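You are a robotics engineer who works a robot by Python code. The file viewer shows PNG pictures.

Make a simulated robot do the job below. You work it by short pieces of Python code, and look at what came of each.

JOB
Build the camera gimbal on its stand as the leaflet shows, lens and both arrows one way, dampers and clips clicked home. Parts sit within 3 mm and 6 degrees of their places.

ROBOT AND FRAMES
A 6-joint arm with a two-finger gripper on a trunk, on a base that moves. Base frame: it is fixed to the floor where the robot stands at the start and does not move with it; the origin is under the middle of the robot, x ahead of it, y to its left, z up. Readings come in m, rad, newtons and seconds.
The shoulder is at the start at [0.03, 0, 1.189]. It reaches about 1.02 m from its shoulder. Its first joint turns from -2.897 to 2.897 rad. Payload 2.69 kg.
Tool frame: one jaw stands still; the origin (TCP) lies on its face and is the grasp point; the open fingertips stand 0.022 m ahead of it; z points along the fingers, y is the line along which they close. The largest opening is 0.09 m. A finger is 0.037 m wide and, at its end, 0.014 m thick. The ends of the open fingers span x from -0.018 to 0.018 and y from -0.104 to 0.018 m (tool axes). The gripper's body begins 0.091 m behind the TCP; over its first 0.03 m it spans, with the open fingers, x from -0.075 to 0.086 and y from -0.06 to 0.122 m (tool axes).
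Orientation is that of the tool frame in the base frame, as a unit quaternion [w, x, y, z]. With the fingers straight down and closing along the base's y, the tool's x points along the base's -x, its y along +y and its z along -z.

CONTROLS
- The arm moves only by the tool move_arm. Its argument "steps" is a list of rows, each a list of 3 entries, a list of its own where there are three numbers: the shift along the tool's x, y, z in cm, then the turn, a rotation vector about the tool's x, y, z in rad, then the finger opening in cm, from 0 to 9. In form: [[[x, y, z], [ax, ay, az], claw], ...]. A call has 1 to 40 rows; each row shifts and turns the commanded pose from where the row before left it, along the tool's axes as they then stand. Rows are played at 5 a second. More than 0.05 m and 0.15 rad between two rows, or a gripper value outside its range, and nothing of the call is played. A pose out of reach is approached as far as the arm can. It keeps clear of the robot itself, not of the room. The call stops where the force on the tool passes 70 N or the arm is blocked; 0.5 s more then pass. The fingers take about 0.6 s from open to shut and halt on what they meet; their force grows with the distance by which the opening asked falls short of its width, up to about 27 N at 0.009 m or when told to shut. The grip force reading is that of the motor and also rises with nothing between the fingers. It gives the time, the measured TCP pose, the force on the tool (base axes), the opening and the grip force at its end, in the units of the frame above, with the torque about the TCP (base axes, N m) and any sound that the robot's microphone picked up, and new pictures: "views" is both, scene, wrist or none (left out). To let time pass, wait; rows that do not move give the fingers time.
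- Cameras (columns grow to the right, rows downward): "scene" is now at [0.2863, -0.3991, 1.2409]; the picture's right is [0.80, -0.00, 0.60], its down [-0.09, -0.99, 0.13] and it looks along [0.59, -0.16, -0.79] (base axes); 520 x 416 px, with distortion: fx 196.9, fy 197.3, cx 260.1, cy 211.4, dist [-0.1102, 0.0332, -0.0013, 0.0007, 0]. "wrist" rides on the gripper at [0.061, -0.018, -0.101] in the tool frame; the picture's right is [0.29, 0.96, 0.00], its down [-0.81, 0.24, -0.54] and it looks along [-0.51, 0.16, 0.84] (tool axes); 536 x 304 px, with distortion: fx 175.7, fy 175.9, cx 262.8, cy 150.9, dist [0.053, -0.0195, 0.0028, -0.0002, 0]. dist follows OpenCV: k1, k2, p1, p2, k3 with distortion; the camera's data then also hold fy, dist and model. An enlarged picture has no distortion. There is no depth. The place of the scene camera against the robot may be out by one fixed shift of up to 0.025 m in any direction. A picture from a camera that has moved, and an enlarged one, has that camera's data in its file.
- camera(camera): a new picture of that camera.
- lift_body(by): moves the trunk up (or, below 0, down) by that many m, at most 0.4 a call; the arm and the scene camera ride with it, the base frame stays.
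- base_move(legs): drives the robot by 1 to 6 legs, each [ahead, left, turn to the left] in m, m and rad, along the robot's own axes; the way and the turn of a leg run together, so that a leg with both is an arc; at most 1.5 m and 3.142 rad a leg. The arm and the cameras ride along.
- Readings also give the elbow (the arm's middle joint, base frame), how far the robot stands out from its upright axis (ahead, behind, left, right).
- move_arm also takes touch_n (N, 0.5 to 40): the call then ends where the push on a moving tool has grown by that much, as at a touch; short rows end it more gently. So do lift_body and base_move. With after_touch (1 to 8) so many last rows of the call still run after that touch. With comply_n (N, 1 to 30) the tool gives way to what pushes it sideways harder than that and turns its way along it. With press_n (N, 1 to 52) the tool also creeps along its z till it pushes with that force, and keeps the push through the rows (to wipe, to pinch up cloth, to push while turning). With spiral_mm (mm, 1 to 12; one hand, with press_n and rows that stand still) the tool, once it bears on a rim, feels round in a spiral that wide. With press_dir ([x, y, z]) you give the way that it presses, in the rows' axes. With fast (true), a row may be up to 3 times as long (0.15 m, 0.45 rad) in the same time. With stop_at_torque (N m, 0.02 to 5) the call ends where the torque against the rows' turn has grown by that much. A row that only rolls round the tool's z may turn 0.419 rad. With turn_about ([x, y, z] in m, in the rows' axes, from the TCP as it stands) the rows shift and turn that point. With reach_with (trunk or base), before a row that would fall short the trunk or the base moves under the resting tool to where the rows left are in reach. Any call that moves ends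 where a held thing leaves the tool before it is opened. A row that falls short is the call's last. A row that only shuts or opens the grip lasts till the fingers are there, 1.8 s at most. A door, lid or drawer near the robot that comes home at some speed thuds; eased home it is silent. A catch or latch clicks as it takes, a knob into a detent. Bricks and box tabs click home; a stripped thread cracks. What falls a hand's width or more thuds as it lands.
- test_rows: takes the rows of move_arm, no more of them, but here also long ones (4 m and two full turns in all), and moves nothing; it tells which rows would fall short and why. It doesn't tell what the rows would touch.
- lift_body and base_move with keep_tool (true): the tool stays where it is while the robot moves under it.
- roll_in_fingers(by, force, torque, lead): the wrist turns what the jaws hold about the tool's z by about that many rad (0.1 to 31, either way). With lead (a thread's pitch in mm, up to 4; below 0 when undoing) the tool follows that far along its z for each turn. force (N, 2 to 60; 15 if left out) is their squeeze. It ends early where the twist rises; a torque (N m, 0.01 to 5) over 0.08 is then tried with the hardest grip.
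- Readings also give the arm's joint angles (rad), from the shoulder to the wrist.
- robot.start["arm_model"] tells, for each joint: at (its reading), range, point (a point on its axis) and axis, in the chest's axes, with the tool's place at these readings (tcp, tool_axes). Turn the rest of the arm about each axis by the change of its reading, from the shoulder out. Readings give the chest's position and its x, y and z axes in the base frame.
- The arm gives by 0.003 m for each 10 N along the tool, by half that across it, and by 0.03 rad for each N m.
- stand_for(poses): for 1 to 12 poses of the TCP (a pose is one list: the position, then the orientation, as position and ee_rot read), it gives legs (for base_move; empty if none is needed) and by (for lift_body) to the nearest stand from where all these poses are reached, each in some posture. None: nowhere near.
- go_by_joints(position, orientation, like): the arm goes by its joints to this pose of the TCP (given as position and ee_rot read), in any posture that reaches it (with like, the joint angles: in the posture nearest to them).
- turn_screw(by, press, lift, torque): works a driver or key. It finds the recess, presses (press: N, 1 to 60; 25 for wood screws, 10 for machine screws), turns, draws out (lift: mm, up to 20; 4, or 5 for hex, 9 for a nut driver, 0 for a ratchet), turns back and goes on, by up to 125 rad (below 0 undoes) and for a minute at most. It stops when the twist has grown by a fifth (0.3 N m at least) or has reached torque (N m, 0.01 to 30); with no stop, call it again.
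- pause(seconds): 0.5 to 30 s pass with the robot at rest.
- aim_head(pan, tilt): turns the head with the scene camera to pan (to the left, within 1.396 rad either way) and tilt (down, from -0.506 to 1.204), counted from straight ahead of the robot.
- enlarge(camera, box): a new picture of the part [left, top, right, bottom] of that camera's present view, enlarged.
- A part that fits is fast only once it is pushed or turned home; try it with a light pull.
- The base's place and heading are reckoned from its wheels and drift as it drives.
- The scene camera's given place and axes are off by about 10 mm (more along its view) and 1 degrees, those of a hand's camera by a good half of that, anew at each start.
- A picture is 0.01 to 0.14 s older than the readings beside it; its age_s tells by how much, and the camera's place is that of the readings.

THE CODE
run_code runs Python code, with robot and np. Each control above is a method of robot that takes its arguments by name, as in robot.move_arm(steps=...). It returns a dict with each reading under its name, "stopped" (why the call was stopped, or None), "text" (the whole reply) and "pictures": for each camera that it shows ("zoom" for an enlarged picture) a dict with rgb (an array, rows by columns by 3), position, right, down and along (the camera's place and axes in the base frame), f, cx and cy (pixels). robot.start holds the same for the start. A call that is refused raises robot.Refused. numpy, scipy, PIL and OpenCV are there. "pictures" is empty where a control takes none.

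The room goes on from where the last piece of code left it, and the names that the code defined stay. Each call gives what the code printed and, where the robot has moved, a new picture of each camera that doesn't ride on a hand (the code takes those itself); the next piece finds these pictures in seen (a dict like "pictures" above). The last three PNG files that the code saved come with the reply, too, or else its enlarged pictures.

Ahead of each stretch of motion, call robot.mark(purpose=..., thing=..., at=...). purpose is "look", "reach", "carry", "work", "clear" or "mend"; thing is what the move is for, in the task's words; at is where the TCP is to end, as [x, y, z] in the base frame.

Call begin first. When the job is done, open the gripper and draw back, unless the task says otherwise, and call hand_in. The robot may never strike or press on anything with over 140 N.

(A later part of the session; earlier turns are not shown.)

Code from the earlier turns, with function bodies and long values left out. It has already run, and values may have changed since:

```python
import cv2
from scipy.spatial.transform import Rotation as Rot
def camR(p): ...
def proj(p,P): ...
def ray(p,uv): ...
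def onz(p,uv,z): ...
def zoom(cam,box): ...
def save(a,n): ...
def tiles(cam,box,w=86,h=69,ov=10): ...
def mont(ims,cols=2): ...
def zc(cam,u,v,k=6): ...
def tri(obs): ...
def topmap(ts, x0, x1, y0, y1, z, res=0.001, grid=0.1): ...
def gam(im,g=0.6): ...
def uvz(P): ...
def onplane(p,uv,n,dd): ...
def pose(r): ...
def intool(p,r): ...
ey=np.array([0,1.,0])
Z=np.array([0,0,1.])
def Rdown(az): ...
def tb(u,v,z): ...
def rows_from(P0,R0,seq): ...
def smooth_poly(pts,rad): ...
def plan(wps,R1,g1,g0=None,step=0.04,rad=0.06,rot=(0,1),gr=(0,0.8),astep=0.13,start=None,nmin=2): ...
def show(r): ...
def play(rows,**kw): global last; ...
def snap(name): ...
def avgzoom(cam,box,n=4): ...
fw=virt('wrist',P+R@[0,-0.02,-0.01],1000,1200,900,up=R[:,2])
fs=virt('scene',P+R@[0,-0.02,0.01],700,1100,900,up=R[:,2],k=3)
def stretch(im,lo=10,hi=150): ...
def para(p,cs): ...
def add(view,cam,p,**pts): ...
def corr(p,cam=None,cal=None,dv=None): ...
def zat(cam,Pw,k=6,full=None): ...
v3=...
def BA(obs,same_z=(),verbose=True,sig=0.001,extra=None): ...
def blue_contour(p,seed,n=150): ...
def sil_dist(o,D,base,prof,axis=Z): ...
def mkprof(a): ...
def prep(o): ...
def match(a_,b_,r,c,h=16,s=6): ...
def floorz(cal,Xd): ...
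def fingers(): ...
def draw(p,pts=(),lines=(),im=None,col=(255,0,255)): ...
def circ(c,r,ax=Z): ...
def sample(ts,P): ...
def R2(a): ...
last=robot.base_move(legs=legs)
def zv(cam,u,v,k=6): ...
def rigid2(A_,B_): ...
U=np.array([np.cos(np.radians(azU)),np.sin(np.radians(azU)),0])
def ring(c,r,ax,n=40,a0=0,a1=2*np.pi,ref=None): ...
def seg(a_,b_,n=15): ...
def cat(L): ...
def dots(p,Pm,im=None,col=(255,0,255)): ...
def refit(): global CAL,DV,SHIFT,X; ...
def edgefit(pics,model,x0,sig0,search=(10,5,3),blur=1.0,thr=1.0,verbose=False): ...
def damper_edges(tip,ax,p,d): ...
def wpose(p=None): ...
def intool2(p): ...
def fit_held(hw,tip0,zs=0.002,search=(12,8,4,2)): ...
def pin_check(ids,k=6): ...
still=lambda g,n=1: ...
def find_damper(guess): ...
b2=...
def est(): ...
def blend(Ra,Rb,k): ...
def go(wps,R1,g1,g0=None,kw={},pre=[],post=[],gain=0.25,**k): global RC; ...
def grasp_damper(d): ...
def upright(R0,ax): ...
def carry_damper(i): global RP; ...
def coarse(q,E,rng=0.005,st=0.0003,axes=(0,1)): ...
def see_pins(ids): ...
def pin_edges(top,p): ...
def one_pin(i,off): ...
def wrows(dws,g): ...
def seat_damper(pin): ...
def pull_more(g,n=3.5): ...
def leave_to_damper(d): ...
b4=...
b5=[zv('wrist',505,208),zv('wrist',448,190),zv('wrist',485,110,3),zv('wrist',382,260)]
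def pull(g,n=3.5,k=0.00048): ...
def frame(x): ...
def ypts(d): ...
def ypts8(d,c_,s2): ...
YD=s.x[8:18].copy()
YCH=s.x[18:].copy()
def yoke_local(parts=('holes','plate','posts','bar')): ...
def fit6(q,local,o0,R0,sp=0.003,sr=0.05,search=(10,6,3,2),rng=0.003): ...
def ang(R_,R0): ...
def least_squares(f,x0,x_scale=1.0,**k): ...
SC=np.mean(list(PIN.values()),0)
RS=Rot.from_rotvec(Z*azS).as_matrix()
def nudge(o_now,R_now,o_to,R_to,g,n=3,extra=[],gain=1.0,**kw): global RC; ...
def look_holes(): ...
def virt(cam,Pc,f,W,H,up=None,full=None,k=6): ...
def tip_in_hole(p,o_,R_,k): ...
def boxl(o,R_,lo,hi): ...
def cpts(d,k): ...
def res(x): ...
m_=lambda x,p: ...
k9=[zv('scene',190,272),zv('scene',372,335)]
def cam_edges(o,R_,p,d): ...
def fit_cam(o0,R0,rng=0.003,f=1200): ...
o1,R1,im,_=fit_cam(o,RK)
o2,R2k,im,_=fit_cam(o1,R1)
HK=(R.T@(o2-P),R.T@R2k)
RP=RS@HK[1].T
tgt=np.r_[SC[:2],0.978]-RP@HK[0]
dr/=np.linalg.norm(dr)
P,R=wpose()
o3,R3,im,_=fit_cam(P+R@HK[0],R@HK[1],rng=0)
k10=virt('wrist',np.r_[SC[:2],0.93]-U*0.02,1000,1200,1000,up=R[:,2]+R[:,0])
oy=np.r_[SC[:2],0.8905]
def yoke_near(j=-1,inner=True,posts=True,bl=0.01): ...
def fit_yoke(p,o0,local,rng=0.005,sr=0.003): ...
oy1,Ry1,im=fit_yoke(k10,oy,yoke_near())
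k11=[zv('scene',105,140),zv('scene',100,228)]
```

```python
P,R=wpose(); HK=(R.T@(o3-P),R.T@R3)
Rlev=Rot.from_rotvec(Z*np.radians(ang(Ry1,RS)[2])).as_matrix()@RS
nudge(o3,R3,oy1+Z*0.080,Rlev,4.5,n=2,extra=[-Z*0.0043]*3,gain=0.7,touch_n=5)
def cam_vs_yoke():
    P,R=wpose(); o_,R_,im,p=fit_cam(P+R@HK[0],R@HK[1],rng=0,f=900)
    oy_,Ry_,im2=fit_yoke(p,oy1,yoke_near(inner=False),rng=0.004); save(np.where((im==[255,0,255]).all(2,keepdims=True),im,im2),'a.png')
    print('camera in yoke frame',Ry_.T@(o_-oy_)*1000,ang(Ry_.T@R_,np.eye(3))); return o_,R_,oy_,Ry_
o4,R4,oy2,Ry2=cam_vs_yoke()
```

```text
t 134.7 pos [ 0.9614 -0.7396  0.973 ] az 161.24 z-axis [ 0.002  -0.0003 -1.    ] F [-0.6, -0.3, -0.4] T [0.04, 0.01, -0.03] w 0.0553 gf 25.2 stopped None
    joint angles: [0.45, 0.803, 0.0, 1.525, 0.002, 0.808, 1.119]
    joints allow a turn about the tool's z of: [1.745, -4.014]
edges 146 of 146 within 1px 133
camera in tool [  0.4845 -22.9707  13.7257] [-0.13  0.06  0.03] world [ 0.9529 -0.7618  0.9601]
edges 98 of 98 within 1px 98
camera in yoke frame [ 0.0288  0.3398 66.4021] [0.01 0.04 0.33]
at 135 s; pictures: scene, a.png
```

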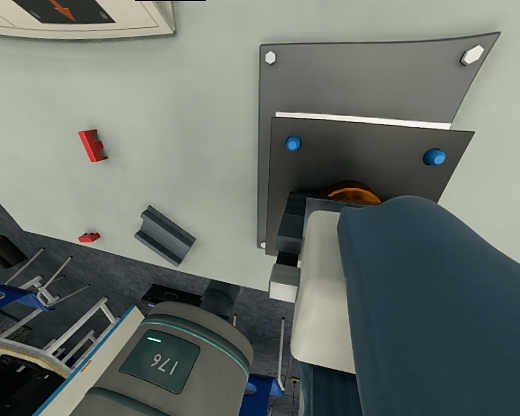

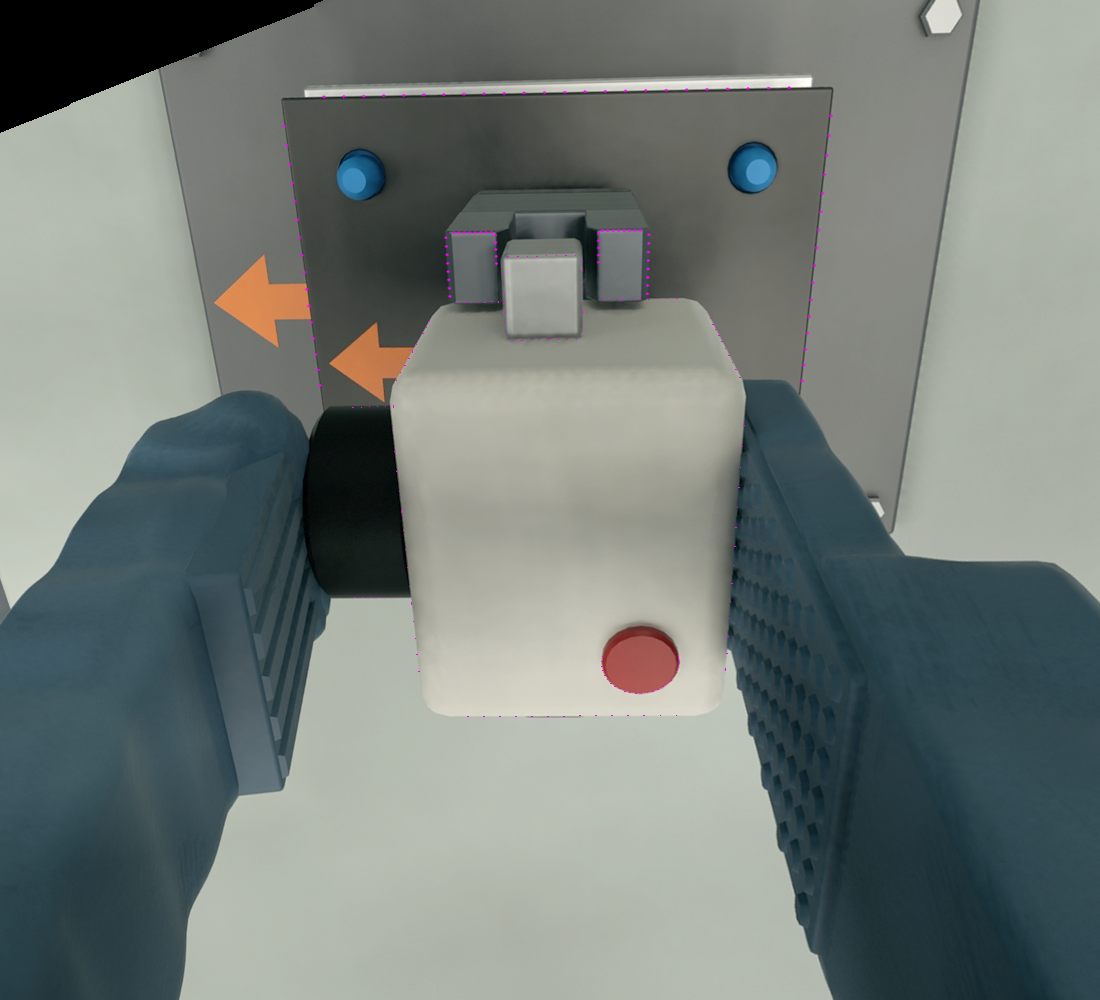

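```python
nudge(o4,R4,oy2+Z*0.060,Ry2,4.5,n=2,extra=[-Z*0.003]*3+[-Z*0.002]*4,gain=0.6,touch_n=5)
o5,R5,oy3,Ry3=cam_vs_yoke()
```

```text
t 136.7 pos [ 0.9609 -0.7382  0.9507] az 160.55 z-axis [ 0.0003  0.002  -1.    ] F [0.3, 0.2, 0.7] T [0.01, -0.04, -0.02] w 0.0553 gf 25.5 stopped None
    joint angles: [0.449, 0.84, 0.0, 1.524, 0.002, 0.773, 1.129]
    joints allow a turn about the tool's z of: [1.745, -4.014]
edges 130 of 146 within 1px 121
camera in tool [  0.6192 -22.9606  13.5847] [-0.18 -0.09  0.14] world [ 0.9529 -0.7612  0.9369]
edges 98 of 98 within 1px 94
camera in yoke frame [-0.3359 -0.2605 44.6515] [ 0.1   0.1  -0.21]
at 137 s; pictures: scene, a.png
```

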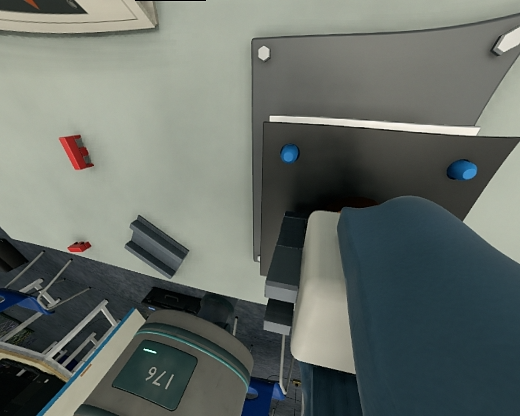

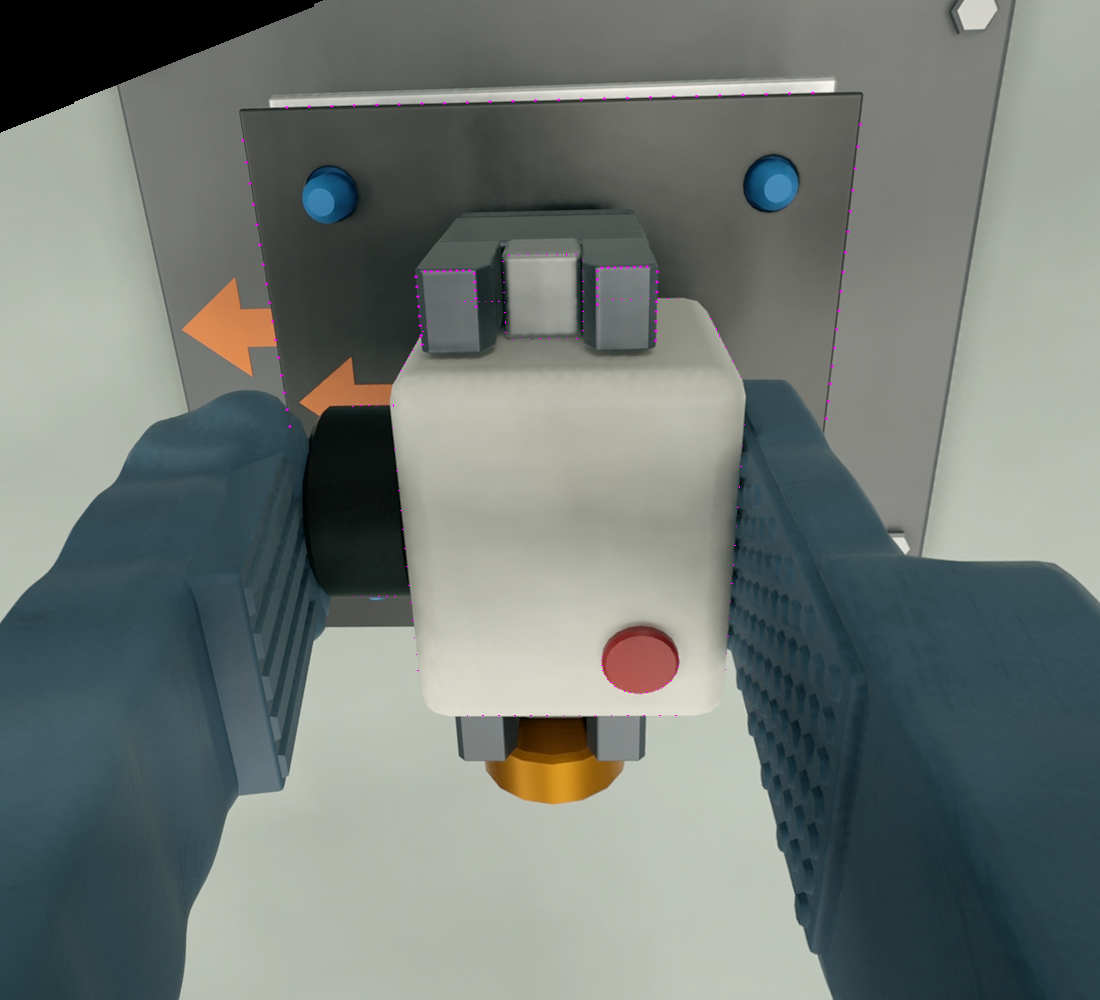

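```python
robot.mark(purpose='work',thing='camera',at=(est()[0]-Z*0.0005).tolist())
play(still(4.5,4),press_n=7)
o5,R5,oy3,Ry3=cam_vs_yoke()
for n,p,cs in [('A',b4[1],[(168,96),(218,111),(293,265),(247,263)]),('A',b5[1],[(329,116),(358,127),(250,223),(225,216)]),('A',k11[0],[(179,139),(211,138),(281,295),(251,295)]),
               ('B',b4[2],[(180,150),(256,152),(317,358),(251,354)]),('B',k9[0],[(159,170),(186,157),(327,299),(294,309)]),('B',k11[1],[(188,219),(253,216),(273,238),(203,241)])]:
    C=onz(corr(p),cs,0.8405); e=[C[(i+1)%4]-C[i] for i in range(4)]; ln=[np.linalg.norm(x)*1000 for x in e]; i=int(np.argmax(ln)); dd=e[i]-e[(i+2)%4]
    print(n,C.mean(0),uvz(C.mean(0)),np.round(ln,1),np.degrees(np.arctan2(dd[1],dd[0]))%180)
```

```text
t 137.7 pos [ 0.9609 -0.7381  0.9505] az 160.66 z-axis [-0.003  -0.0056 -1.    ] F [-0.2, -1.4, 5.8] T [-0.14, 0.04, 0.02] w 0.0553 gf 25.2 stopped None
    mean force: [-0.73, -0.74, 4.73]
    joint angles: [0.447, 0.845, 0.0, 1.515, -0.003, 0.784, 1.134]
    joints allow a turn about the tool's z of: [1.745, -4.014]
edges 130 of 146 within 1px 122
camera in tool [  0.6344 -22.9744  13.5746] [-0.17 -0.    0.14] world [ 0.9522 -0.7605  0.9364]
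edges 98 of 98 within 1px 96
camera in yoke frame [-0.3708 -0.1758 44.6325] [ 0.14 -0.3  -0.21]
A [ 0.6908 -0.6574  0.8405] [[0.3318 0.2029 0.8405]] [ 7.  32.1  8.  34.7] 76.21640185319522
A [ 0.6893 -0.6571  0.8405] [[0.3302 0.2027 0.8405]] [10.4 35.1  8.8 35.8] 76.43028534277815
A [ 0.6917 -0.6567  0.8405] [[0.3323 0.2039 0.8405]] [ 9.4 34.3  9.3 34.5] 74.94992252605854
B [ 0.5396 -0.7784  0.8405] [[0.2279 0.0395 0.8405]] [ 9.4 34.6  9.1 34.9] 173.4509707270362
B [ 0.5397 -0.7778  0.8405] [[0.2278 0.0401 0.8405]] [ 7.6 35.   8.7 34.8] 174.19870038458558
B [ 0.5422 -0.7779  0.8405] [[0.2302 0.0408 0.8405]] [32.5  9.2 35.4  9.2] 174.38375467296012
at 138 s; pictures: scene, a.png
```

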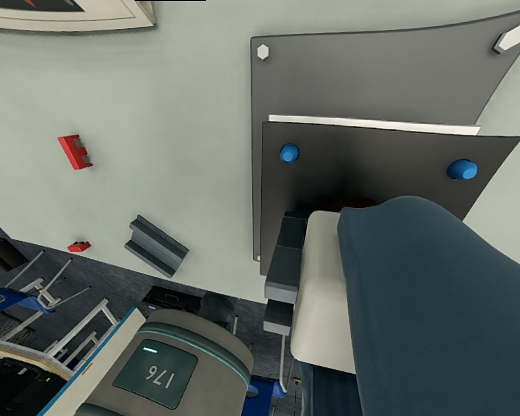

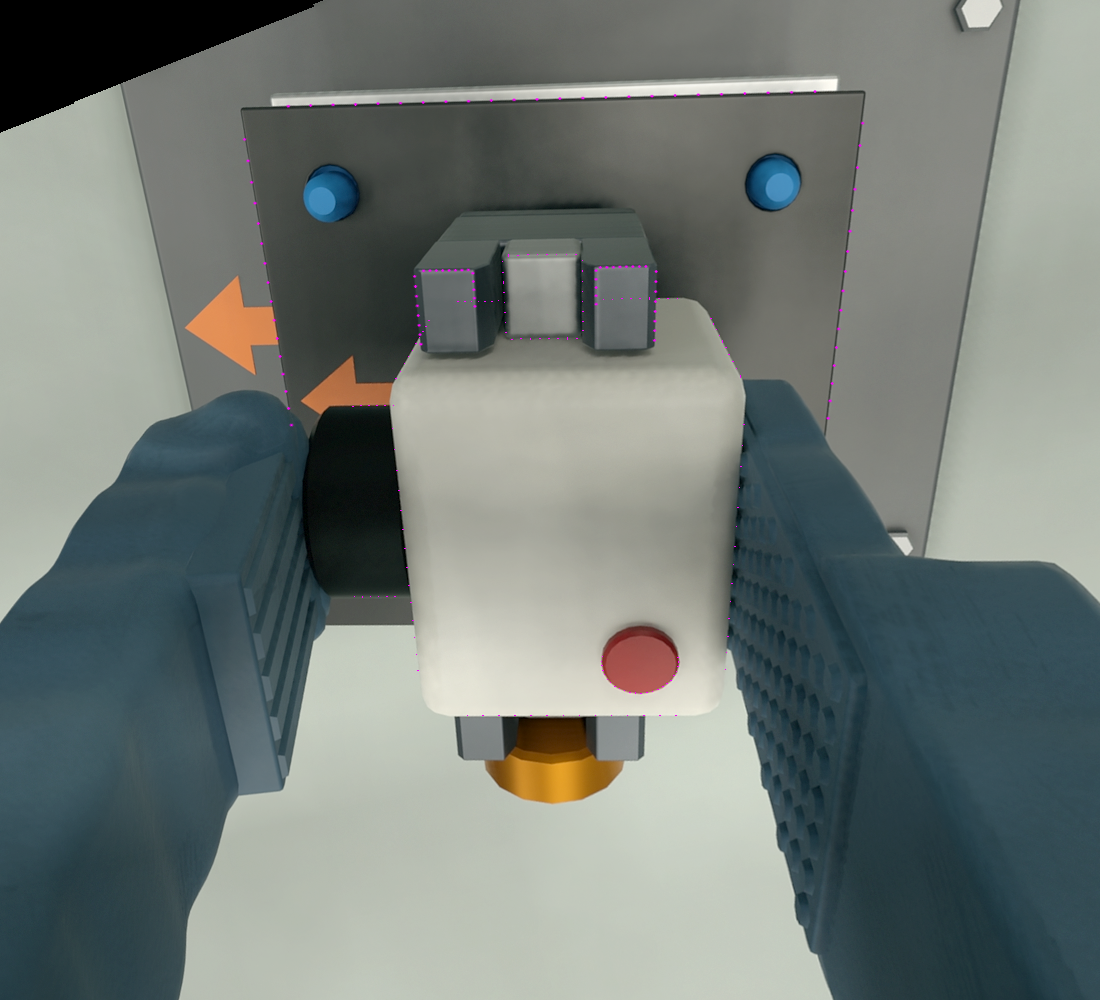

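```python
print(last['stands out'],last['robot x, y, heading'])
fwt=intool2(fw); Pf,Rf=wpose(fw)
def intool3(p,PR):
    P,R=PR; q=corr(p); q['position']=R.T@(q['position']-P)
    for k in('right','down','along'): q[k]=R.T@q[k]
    return q
fst=intool3(fs,(Pf,Rf)); s3t=intool3(v3[3],wpose(v3[1])); w3t=intool2(v3[1])
print('inner corner',tri([(w3t,(100,45)),(s3t,(322,311))]))
for yy in(0.002,0.0025,0.003): print(yy,onplane(fwt,[(782,177),(922,497),(870,778),(765,395)],ey,yy).ravel()*1000)
print('moving pad near tip corner',tri([(fwt,(362,262)),(fst,(421,586))]))
for yy in(-0.045,-0.046,-0.047):
    print(yy,'wrist pad',onplane(fwt,[(362,262),(404,467)],ey,yy).ravel()*1000,'nose ends',onplane(fwt,[(385,235),(421,415),(414,455)],ey,yy+0.001).ravel()*1000)
print('scene: nose',onplane(fst,[(355,560),(410,504),(590,541),(615,558)],ey,-0.050)*1000)
```

```text
[0.707, 0.27, 0.27, 0.327] [0.5161, -1.2106, 1.245]
inner corner (array([0.0169, 0.003 , 0.0179]), [np.float64(0.1), np.float64(0.1)])
0.002 [ 16.5405   2.      15.0754  15.3565   2.     -47.7528 -16.0042   2.     -46.7531 -16.0228   2.      18.3983]
0.0025 [ 15.5448   2.5     17.9407  14.3321   2.5    -46.4113 -17.7892   2.5    -45.3874 -17.8083   2.5     21.3442]
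0.003 [ 14.5491   3.      20.806   13.3077   3.     -45.0698 -19.5742   3.     -44.0217 -19.5938   3.      24.29  ]
moving pad near tip corner (array([ 0.0132, -0.0466,  0.0007]), [np.float64(0.8), np.float64(0.8)])
-0.045 wrist pad [ 16.4161 -45.      -5.0655 -10.8466 -45.      -3.6256] nose ends [ 16.179  -44.       2.8384  -9.1355 -44.       5.4544 -10.4105 -44.      -1.7502]
-0.046 wrist pad [ 14.8555 -46.      -1.3513 -13.4406 -46.       0.1432] nose ends [ 14.5476 -45.       7.0103 -11.7642 -45.       9.7294 -13.0894 -45.       2.2409]
-0.047 wrist pad [ 13.2948 -47.       2.3629 -16.0345 -47.       3.912 ] nose ends [ 12.9161 -46.      11.1822 -14.3929 -46.      14.0043 -15.7683 -46.       6.232 ]
scene: nose [[ 19.9629 -50.       3.8864]
 [ 14.1894 -50.      13.5661]
 [-12.8959 -50.      14.5424]
 [-16.9614 -50.      12.6555]]
at 138 s; pictures: none, as the robot has not moved
```

```python
P,R=est()
robot.mark(purpose='clear',thing='camera',at=(P+Z*0.045).tolist())
play([[[0,0,-0.2],[0,0,0],6.0],[[0,0.15,0],[0,0,0],6.7],[[0,0.15,-0.7],[0,0,0],6.7],[[0,0,-1.6],[0,0,0],6.7],[[0,0,-2.2],[0,0,0],6.7]])
oc=np.array([0.5398,-0.778,0.8405]); RG=Rdown(-96.0)
g=oc-RG@[0.0119,-0.0175-0.004,0.0045]; hov=g+Z*0.04
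robot.mark(purpose='reach',thing='clip',at=g.tolist())
P,R=est(); dr=hov-P; dr[2]=0; dr/=np.linalg.norm(dr)
go([np.r_[(P+dr*0.02)[:2],1.008],np.r_[(P+dr*0.13)[:2],1.008],np.r_[(hov-dr*0.02)[:2],0.94],hov],RG,4.8,6.7,step=0.04,rad=0.06,rot=(0.05,0.9),astep=0.145)
w=snap('b10'); save(cv2.resize(gam(w,0.8),None,fx=2,fy=2,interpolation=cv2.INTER_CUBIC),'c.png')
P,R=wpose(); l1=virt('wrist',oc-Z*0.007,2500,900,600,up=R[:,2]+R[:,0]); l1s=virt('scene',oc-Z*0.007,1500,900,600,up=R[:,2]+R[:,0]); save(mont([l1,l1s]),'a.png')
```

```text
t 139.2 pos [ 0.9617 -0.7369  0.9946] az 160.66 z-axis [-0.001  -0.0059 -1.    ] F [-0.5, -0.2, -0.7] T [-0.04, -0.01, 0.02] w 0.0669 gf 0.0 stopped None
    joint angles: [0.447, 0.78, 0.0, 1.501, -0.003, 0.864, 1.134]
    joints allow a turn about the tool's z of: [1.745, -4.014]
t 143.7 pos [ 0.5217 -0.764   0.8855] az -96.16 z-axis [ 0.0073  0.0039 -1.    ] F [0.4, 0.0, -0.7] T [-0.03, 0.01, -0.02] w 0.0473 gf 0.0 stopped None
    joint angles: [-0.339, 0.682, 0.0, 2.211, -0.021, 0.243, 0.138]
    joints allow a turn about the tool's z of: [2.793, -3.142]
at 144 s; pictures: scene, c.png, a.png
```

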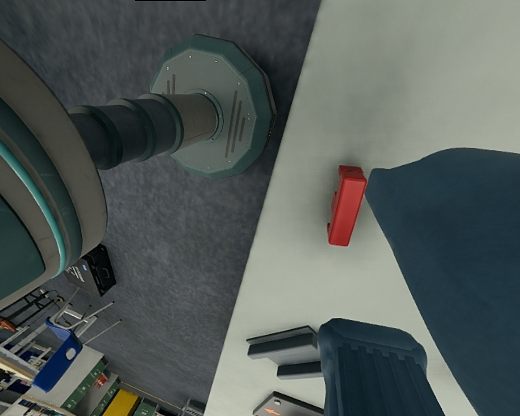

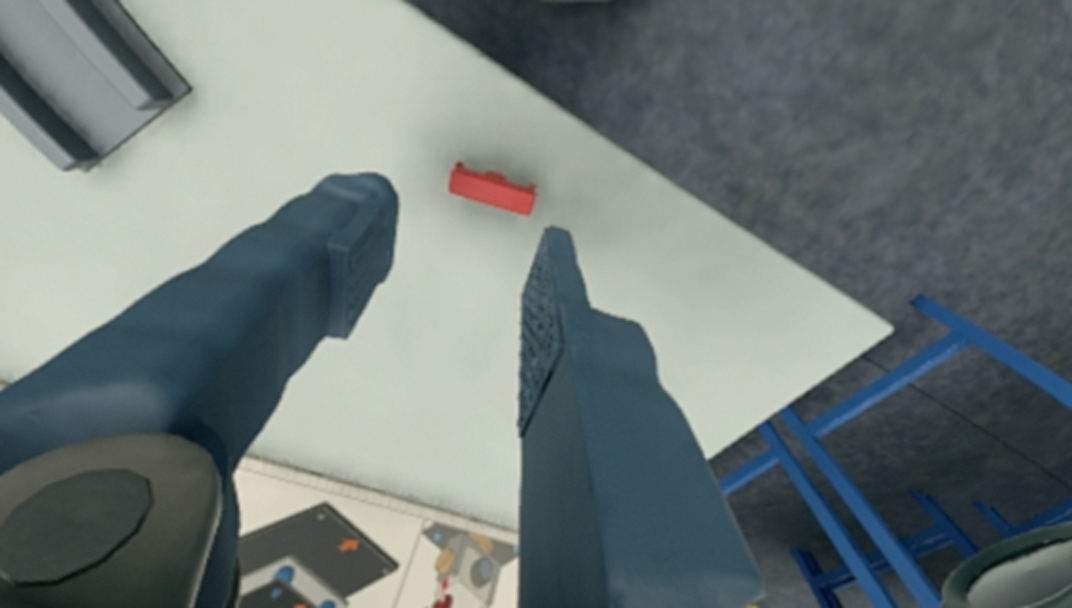

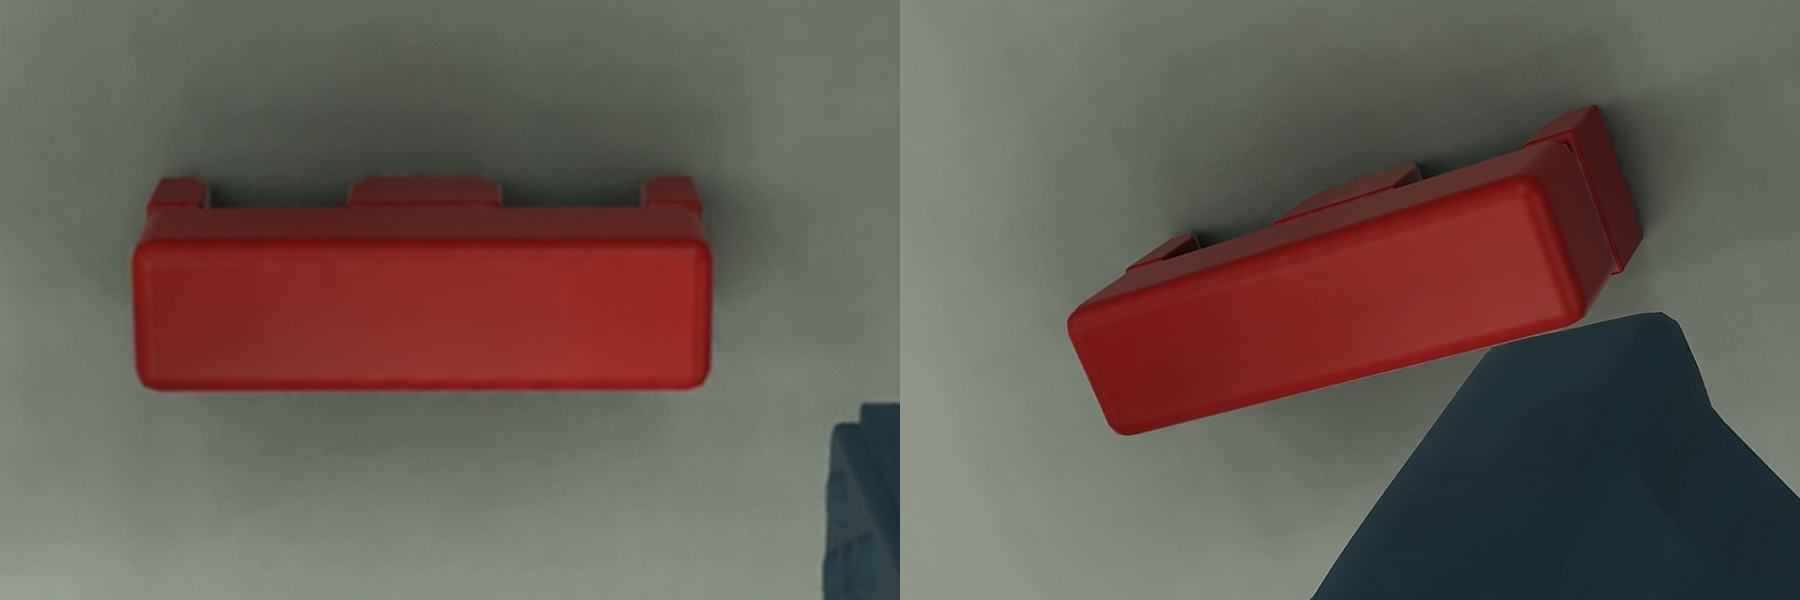

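```python
from scipy.spatial import ConvexHull
def red_contour(p,seed,n=250):
    im=cv2.GaussianBlur(p['rgb'].astype(np.float32),(0,0),0.7); d_=im[...,0]-im[...,1]
    m=(d_/(im[...,0]+im[...,1]+10)>0.2).astype(np.uint8); m=cv2.morphologyEx(m,cv2.MORPH_CLOSE,np.ones((5,5),np.uint8))
    nl,lab=cv2.connectedComponents(m); l=lab[int(seed[1]),int(seed[0])]; assert l>0
    c_=max(cv2.findContours((lab==l).astype(np.uint8),cv2.RETR_EXTERNAL,cv2.CHAIN_APPROX_NONE)[0],key=len)[:,0].astype(float)
    return c_[np.linspace(0,len(c_)-1,min(n,len(c_))).astype(int)]
SPH=np.array([[i,j,k] for i in(0,1) for j in(0,1) for k in(0,1)][1:],float); SPH/=np.linalg.norm(SPH,axis=1,keepdims=True)
SG=np.array([[i,j,k] for i in(-1,1) for j in(-1,1) for k in(-1,1)],float)
def clip_parts(d):
    La,Tb,hb,ht,li,tw,rr=d
    bar=np.concatenate([s_*(np.array([La,Tb,hb/2])-rr+SPH*rr) for s_ in SG])-[0,0,hb/2]
    leg=np.array([[a_,j*Tb,z_] for j in(-1,1) for a_,z_ in((La,-hb),(li,-hb),(li,-ht+0.003),(li+0.0012,-ht),(La,-ht))])
    ton=np.array([[k*a_,j*Tb,z_] for k in(-1,1) for j in(-1,1) for a_,z_ in((tw,-hb),(tw,-ht+0.0025),(tw-0.0012,-ht))])
    return [bar,leg,leg*[-1,1,1],ton]
def sdist(q,c_,o,R_,parts):
    out=[]
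    for pt in parts:
        E=ConvexHull(proj(q,o+pt@R_.T)).equations; out.append((c_@E[:,:2].T+E[:,2]).max(1))
    return np.min(out,0)+0.5
ps=[l1,l1s,k9[0],b4[2],b2[1]]; qs=[corr(p) for p in ps]; cs=[red_contour(q,proj(q,oc-Z*0.004)[0]) for q in qs]
def res(x):
    o,R_=frame(x); dv=np.r_[0,0,0,x[11:]].reshape(-1,3); pr=clip_parts(x[4:11])
    return np.concatenate([sdist(q,c_,o+dv[i],R_,pr) for i,(q,c_) in enumerate(zip(qs,cs))]+[dv.ravel()/0.001])
s=least_squares(res,np.r_[oc,np.radians(174),.0177,.0048,.0095,.0175,.014,.005,.001,np.zeros(12)],x_scale=0.001,loss='soft_l1',f_scale=1.5)
print(s.x[:3],np.degrees(s.x[3]),(s.x[4:]*1000).round(1),np.sqrt((s.fun**2).mean())); LP=s.x[:4].copy(); LD=s.x[4:11].copy()
def drawparts(q,o,R_,parts,im=None):
    im=(gam(q,0.7) if im is None else im).copy()
    for pt in parts:
        u=proj(q,o+pt@R_.T); cv2.polylines(im,[(u[ConvexHull(u).vertices]*16).round().astype(np.int32)],True,(0,255,255),1,cv2.LINE_AA,4)
    return im
o,R_=frame(LP); dv=np.r_[0,0,0,s.x[11:]].reshape(-1,3)
save(mont([drawparts(q,o+dv[i],R_,clip_parts(LD)) for i,q in enumerate(qs[:4])]),'a.png')
```

```text
[ 0.5414 -0.779   0.8411] 174.2087480736504 [18.   5.  10.2 17.5 14.6  4.9  1.3 -1.4 -0.1 -0.5 -1.  -0.7 -1.  -1.1 -0.2 -0.6 -0.8 -0.3 -0.3] 0.9725758500935909
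at 144 s; pictures: a.png
```

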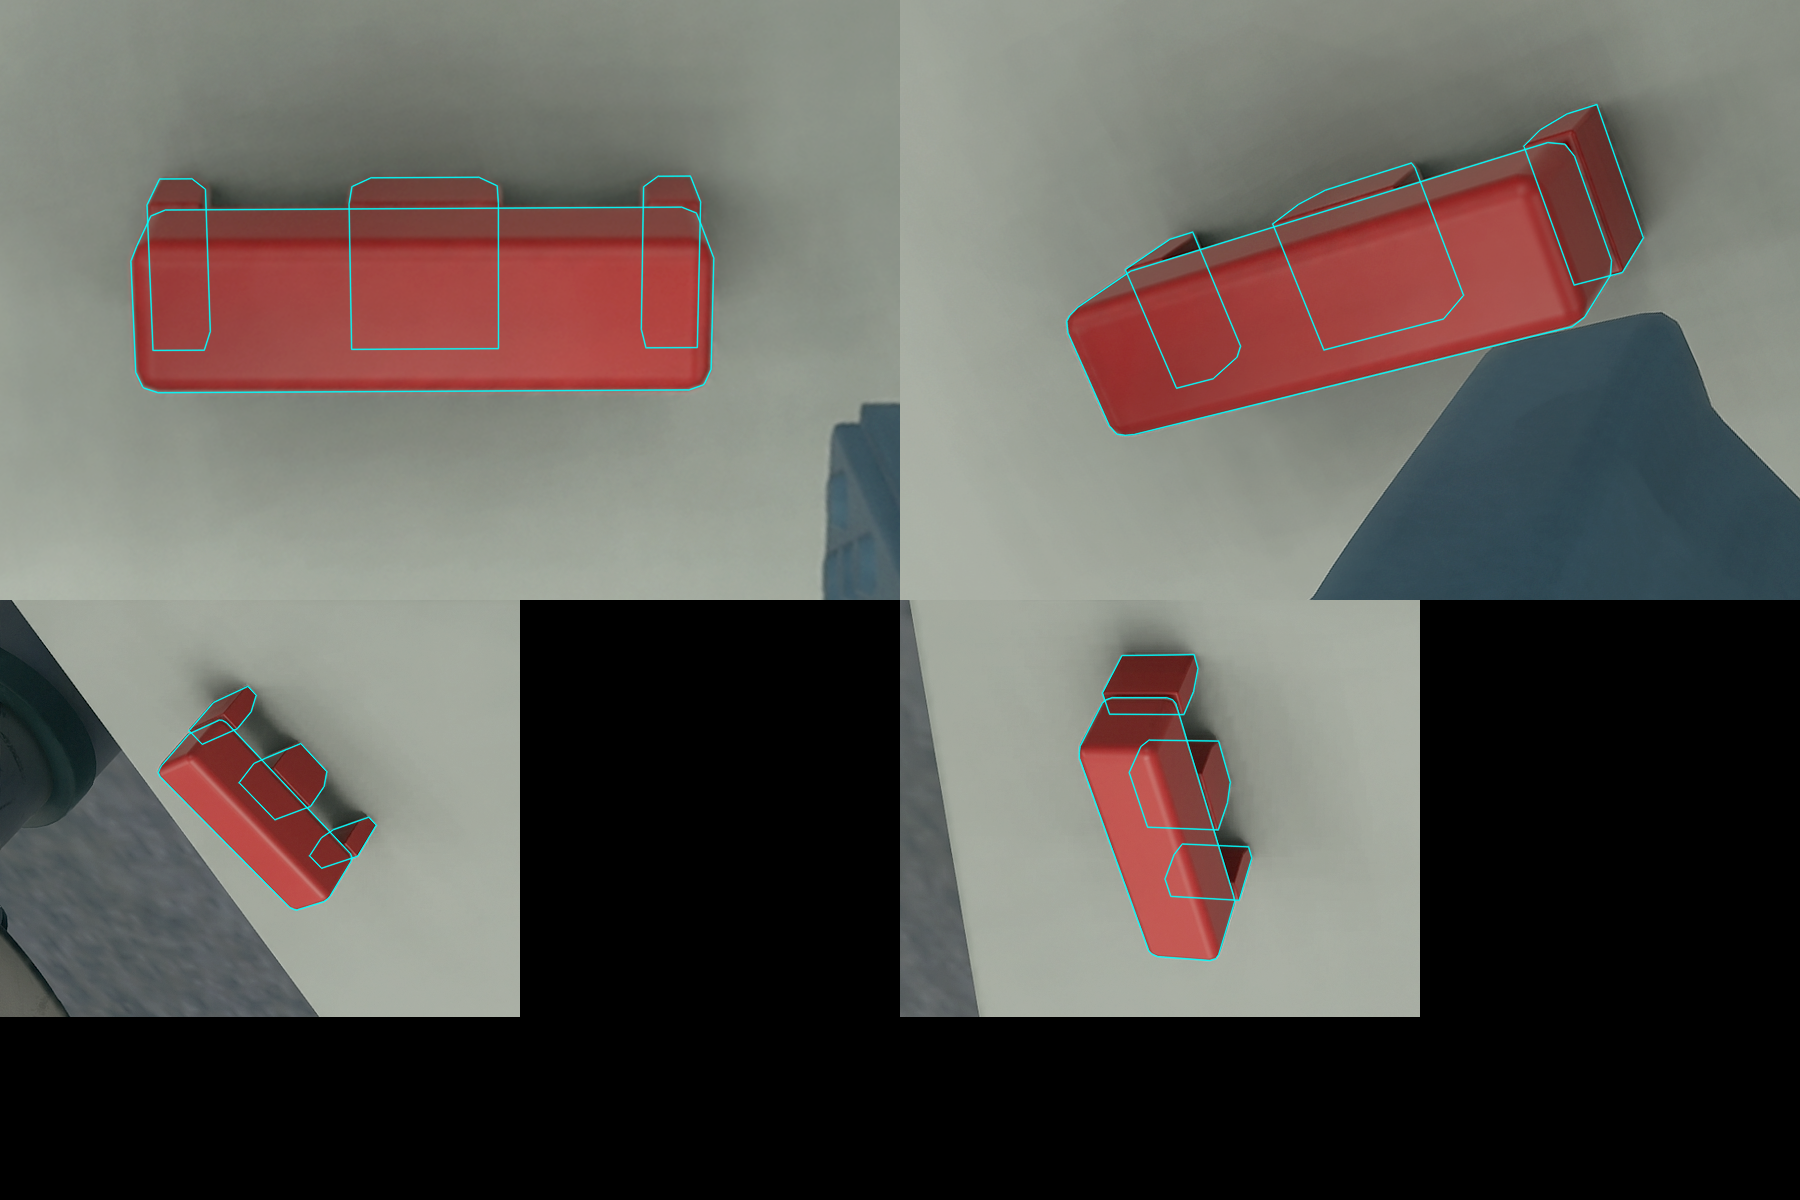

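```python
CLP=clip_parts(LD); RLT=np.array([[0,1,0],[1,0,0],[0,0,-1.]])
def fit_clip(o0,R0,level=False,sz=0.002):
    P,R=wpose(); p=virt('wrist',o0-Z*0.007,2000,900,600,up=R[:,2]+R[:,0]); q=corr(p); c_=red_contour(q,proj(q,o0-Z*0.004)[0],400)
    def un(x): return o0+x[:3],Rot.from_rotvec(x[3:]).as_matrix()@R0
    sg=np.array([.005,.005,sz]+[1e-4 if level else .05]*2+[.1])
    s=least_squares(lambda x:np.r_[sdist(q,c_,*un(x),CLP)*0.5,x/sg],np.zeros(6),x_scale=sg,loss='soft_l1',f_scale=1.0)
    o_,R_=un(s.x); print('clip in tool',R.T@(o_-P)*1000,ang(R.T@R_,RLT),'world',o_,'rms',round(float(np.sqrt((s.fun[:-6]**2).mean())*2),2))
    return o_,R_,drawparts(q,o_,R_,CLP)
def down_to_clip(o,RL,xo):
    global RG
    RG=RL@RLT.T; P,R=wpose(); Pe=est()[0]
    g=o-RG@[xo,-0.018-0.0025,0.0068]+(Pe-P); print(g)
    go([g+Z*0.018+RG[:,1]*0.001,g],RG,4.8,step=0.012,rad=0.02,gain=0.5)
    return fit_clip(o,RL,True)
o,RL=frame(LP)
oc1,Rc1,im=down_to_clip(o,RL,0.0119); save(im,'a.png')
```

```text
[ 0.5215 -0.7652  0.8479]
t 145.4 pos [ 0.5207 -0.7648  0.846 ] az -95.51 z-axis [-0.0043 -0.0012 -1.    ] F [0.7, 0.1, 0.0] T [-0.01, -0.01, 0.02] w 0.0473 gf 0.2 stopped None
    joint angles: [-0.335, 0.78, 0.0, 2.192, 0.017, 0.166, 0.087]
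    joints allow a turn about the tool's z of: [2.967, -3.142]
clip in tool [ 12.2162 -20.5644   5.6876] [ 0.16 -0.04  0.24] world [ 0.541  -0.7798  0.841 ] rms 0.89
at 145 s; pictures: scene, a.png
```

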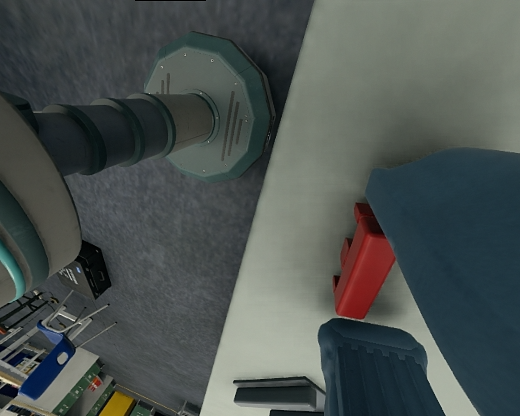

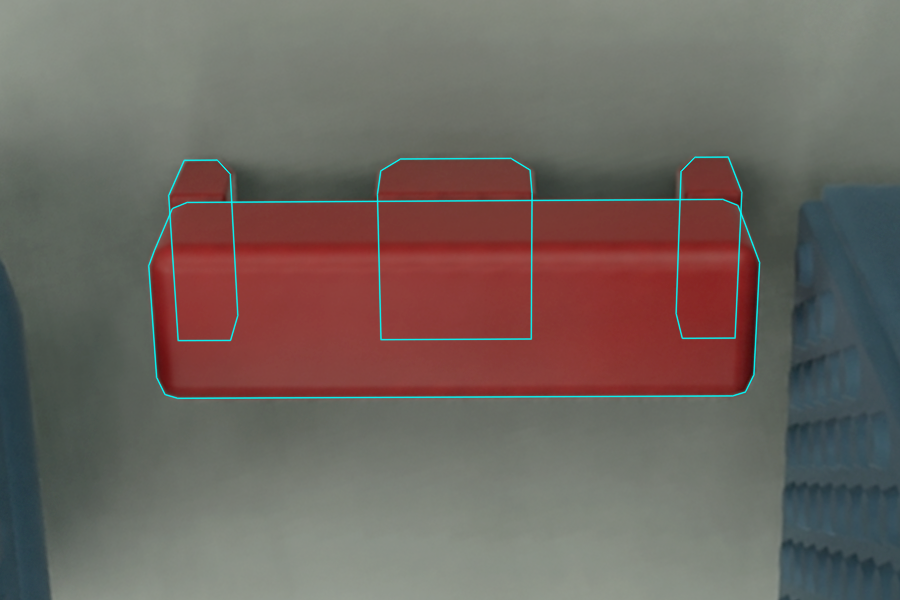

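```python
play([[[0.02,-0.13,0],[0,0,0],4.2],[[0.02,-0.12,0],[0,0,0],3.8],[[0,0,0],[0,0,0],3.4],[[0,0,0],[0,0,0],2.5]])
oc2,Rc2,im=fit_clip(oc1,Rc1); save(im,'a.png')
```

```text
t 146.3 pos [ 0.5237 -0.7651  0.848 ] az -95.59 z-axis [-0.0011  0.0071 -1.    ] F [-0.3, 0.7, 0.2] T [-0.01, 0.01, 0.0] w 0.035 gf 25.2 stopped None
    mean force: [-0.04, -0.09, 0.29]
    joint angles: [-0.33, 0.778, 0.0, 2.197, 0.009, 0.157, 0.091]
    joints allow a turn about the tool's z of: [2.967, -3.142]
clip in tool [ 12.1315 -16.9669   5.3593] [ 0.46 -0.02  0.2 ] world [ 0.5399 -0.7788  0.8409] rms 1.18
at 146 s; pictures: scene, a.png
```

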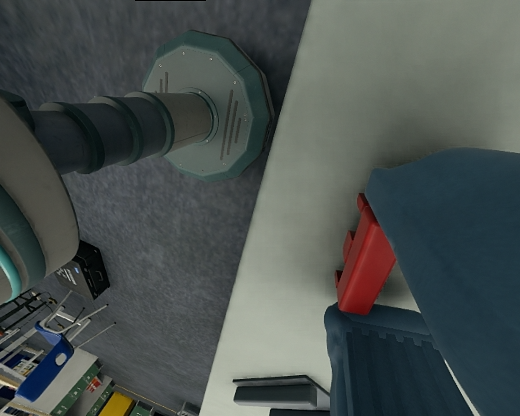

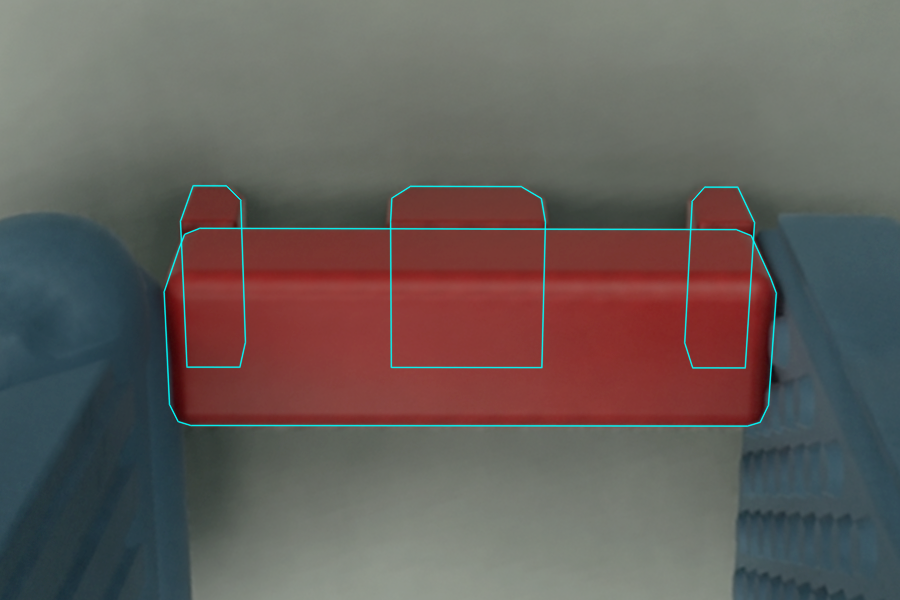

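```python
OY=np.array([0.9557,-0.7612,0.892]); RY0=Rot.from_rotvec(Z*np.radians(-0.3)).as_matrix()@RS
def carry_clip(oc_,Rc_,j):
    global HC
    P,R=wpose(); HC=(R.T@(oc_-P),R.T@Rc_)
    RP=RY0@HC[1].T; tgt=OY+RY0@[0,j*0.03135,0.090]-RP@HC[0]
    robot.mark(purpose='carry',thing='clip',at=(tgt-Z*0.0212).tolist())
    P,R=est(); dr=tgt-P; dr[2]=0; Ld=np.linalg.norm(dr); dr/=Ld
    go([P+Z*0.07,np.r_[(tgt-dr*min(0.17,Ld*0.6))[:2],1.015],np.r_[tgt[:2],1.02],tgt],RP,2.5,step=0.038,rad=0.06,rot=(0.12,0.9))
def yoke_far(motor_posts=True):
    ph,Wo,Wi,D,s_,z0,z1,z2,z3,z4=YD; c_,s2=YCH; L=[]
    for k in(-1,1):
        L+=[seg((k*ph,ph,0),(k*0.024,ph,0),10),seg((k*ph,ph,0),(k*ph,0,0),16)]
        if motor_posts: L+=[seg((k*s2,Wo,z4),(k*(D-c_),Wo,z4),8),seg((k*s2,Wi,z4),(k*s2,Wo,z4),8),seg((k*D,Wi,z3),(k*D,Wo,z3),8),seg((k*s2,Wi,z4),(k*(D-c_),Wi,z4),8)]
    return cat(L)
def clip_vs_yoke(local):
    P,R=wpose(); o_,R_,im=fit_clip(P+R@HC[0],R@HC[1]); save(im,'b.png')
    p=virt('wrist',OY+Z*0.04,900,1100,1000,up=R[:,2]+R[:,0])
    oy_,Ry_,im2=fit_yoke(p,OY,local,rng=0.005)
    L=sum([boxl(oy_,Ry_,[-YD[3],j*YD[1],YD[9]-1e-4],[YD[3],j*YD[2],YD[9]]) for j in(-1,)],[])
    save(draw(p,[],L,im2,(0,255,0)),'a.png')
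    print('yoke',oy_,'clip in yoke frame',Ry_.T@(o_-oy_)*1000,ang(Ry_.T@R_,np.eye(3))); return o_,R_,oy_,Ry_,p
carry_clip(oc2,Rc2,-1)
oc3,Rc3,oy4,Ry4,p4=clip_vs_yoke(yoke_far())
```

```text
t 150.5 pos [ 0.9078 -0.7638  0.986 ] az -19.11 z-axis [-0.0036 -0.0095 -0.9999] F [-0.6, -0.1, -1.5] T [0.0, 0.01, 0.02] w 0.035 gf 25.4 stopped None
    joint angles: [0.41, 0.682, 0.0, 1.724, -0.002, 0.742, -1.974]
    joints allow a turn about the tool's z of: [4.887, -1.047]
clip in tool [ 12.1222 -16.8665   5.3864] [ 0.52 -0.08  0.18] world [ 0.9233 -0.7491  0.9811] rms 1.4
edges 63 of 116 within 1px 63
yoke [ 0.9536 -0.7605  0.8931] clip in yoke frame [ -0.5895 -32.2558  88.0568] [-0.3   0.1  -0.06]
at 151 s; pictures: scene, b.png, a.png
```

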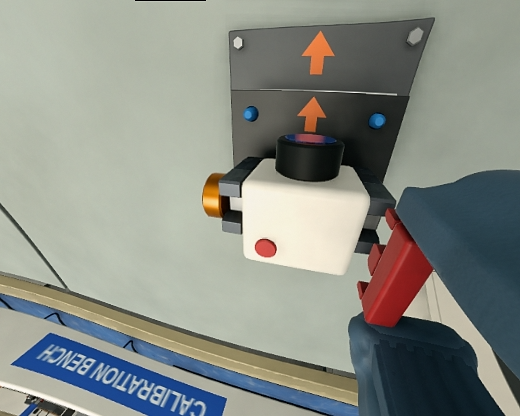

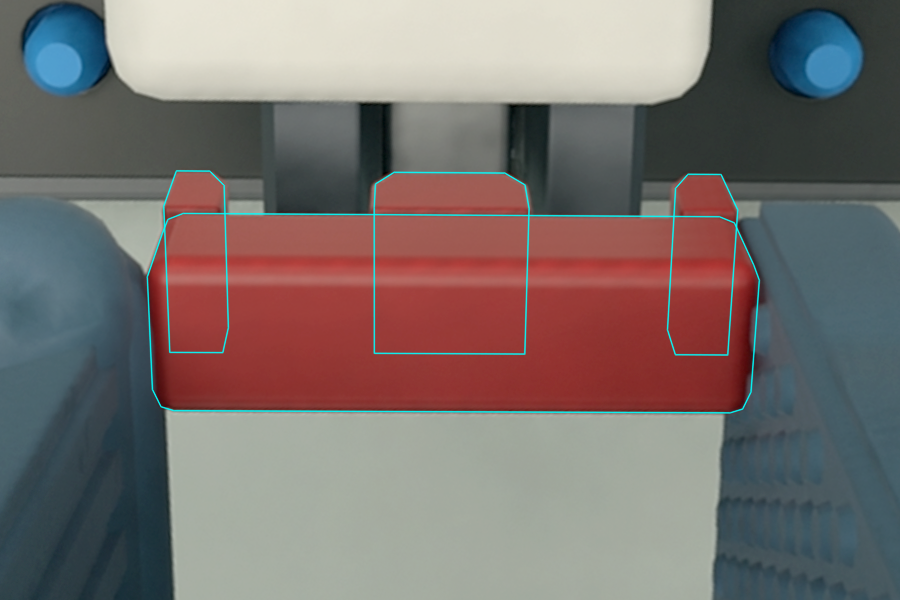

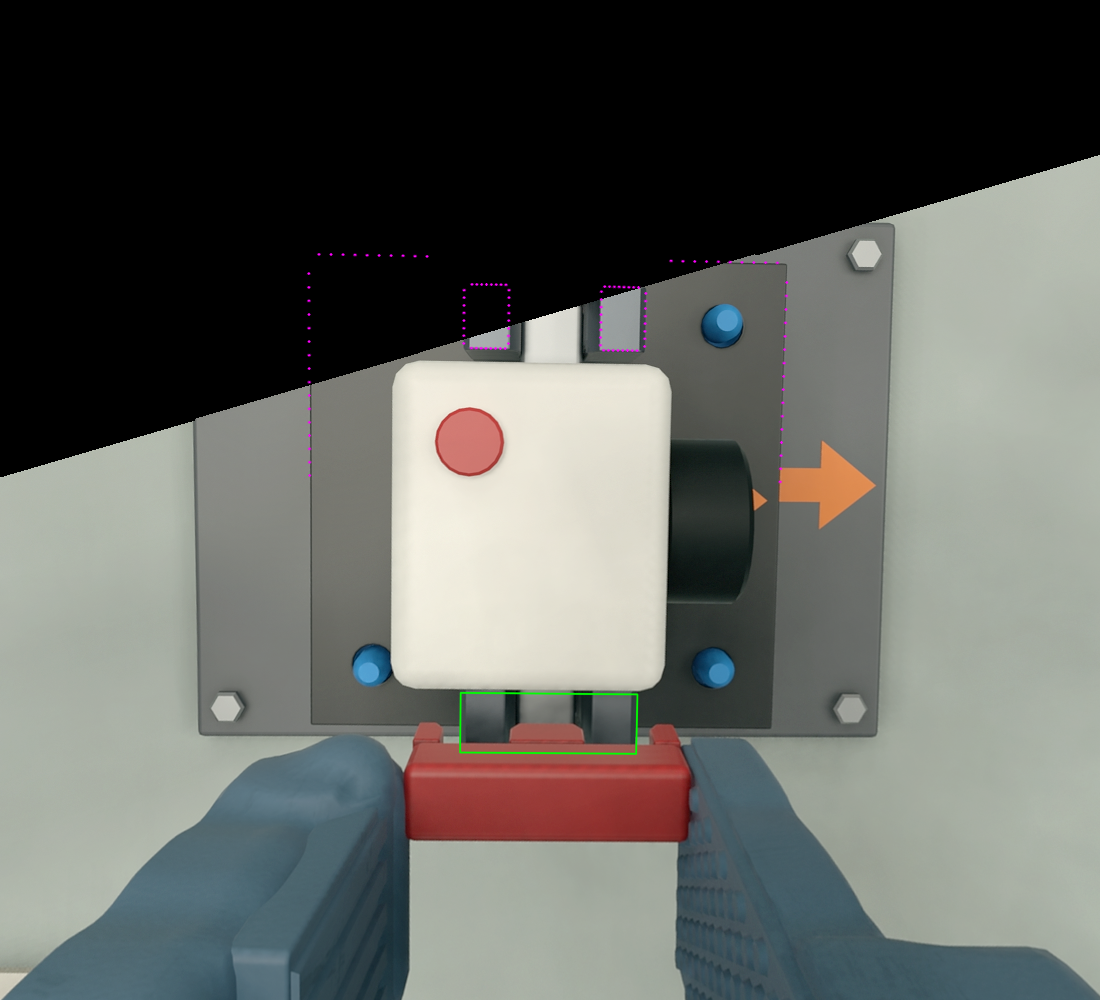

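```python
def yoke_L():
    ph,Wo,Wi,D,s_,z0,z1,z2,z3,z4=YD; c_,s2=YCH; L=[yoke_far()]
    for k in(-1,1): L+=[seg((k*ph,-ph*0.8,0),(k*ph,0,0),16),seg((k*ph,-ph,0),(k*0.034,-ph,0),12),seg((k*D,-Wi-0.001,z3),(k*D,-Wi-0.005,z3),6)]
    return cat(L)
oc3,Rc3,oy4,Ry4,p4=clip_vs_yoke(yoke_L())
def lev(Ry): return Rot.from_rotvec(Z*np.radians(ang(Ry,RS)[2])).as_matrix()@RS
nudge(oc3,Rc3,oy4+lev(Ry4)@[0,-0.0315,0.0787],lev(Ry4),2.5,n=3,gain=0.7,touch_n=4)
oc4,Rc4,oy5,Ry5,p5=clip_vs_yoke(yoke_L())
```

```text
clip in tool [ 12.1158 -16.868    5.401 ] [ 0.51 -0.07  0.18] world [ 0.9233 -0.7491  0.9811] rms 1.4
edges 128 of 184 within 1px 122
yoke [ 0.9519 -0.7599  0.8931] clip in yoke frame [ -0.512  -30.1387  88.1757] [-0.49  0.12 -0.02]
t 151.6 pos [ 0.9056 -0.7635  0.9773] az -19.11 z-axis [-0.0053 -0.0072 -1.    ] F [0.0, 0.2, -0.1] T [0.02, 0.0, 0.0] w 0.035 gf 25.2 stopped None
    joint angles: [0.408, 0.696, 0.0, 1.728, -0.002, 0.723, -1.974]
    joints allow a turn about the tool's z of: [4.887, -1.047]
clip in tool [ 12.1603 -16.872    5.2939] [0.43 0.03 0.14] world [ 0.9239 -0.7494  0.9721] rms 1.7
edges 115 of 184 within 1px 106
yoke [ 0.9535 -0.7603  0.8928] clip in yoke frame [ -0.356  -31.057   79.4439] [-0.5   0.06 -0.03]
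at 152 s; pictures: scene, b.png, a.png
```

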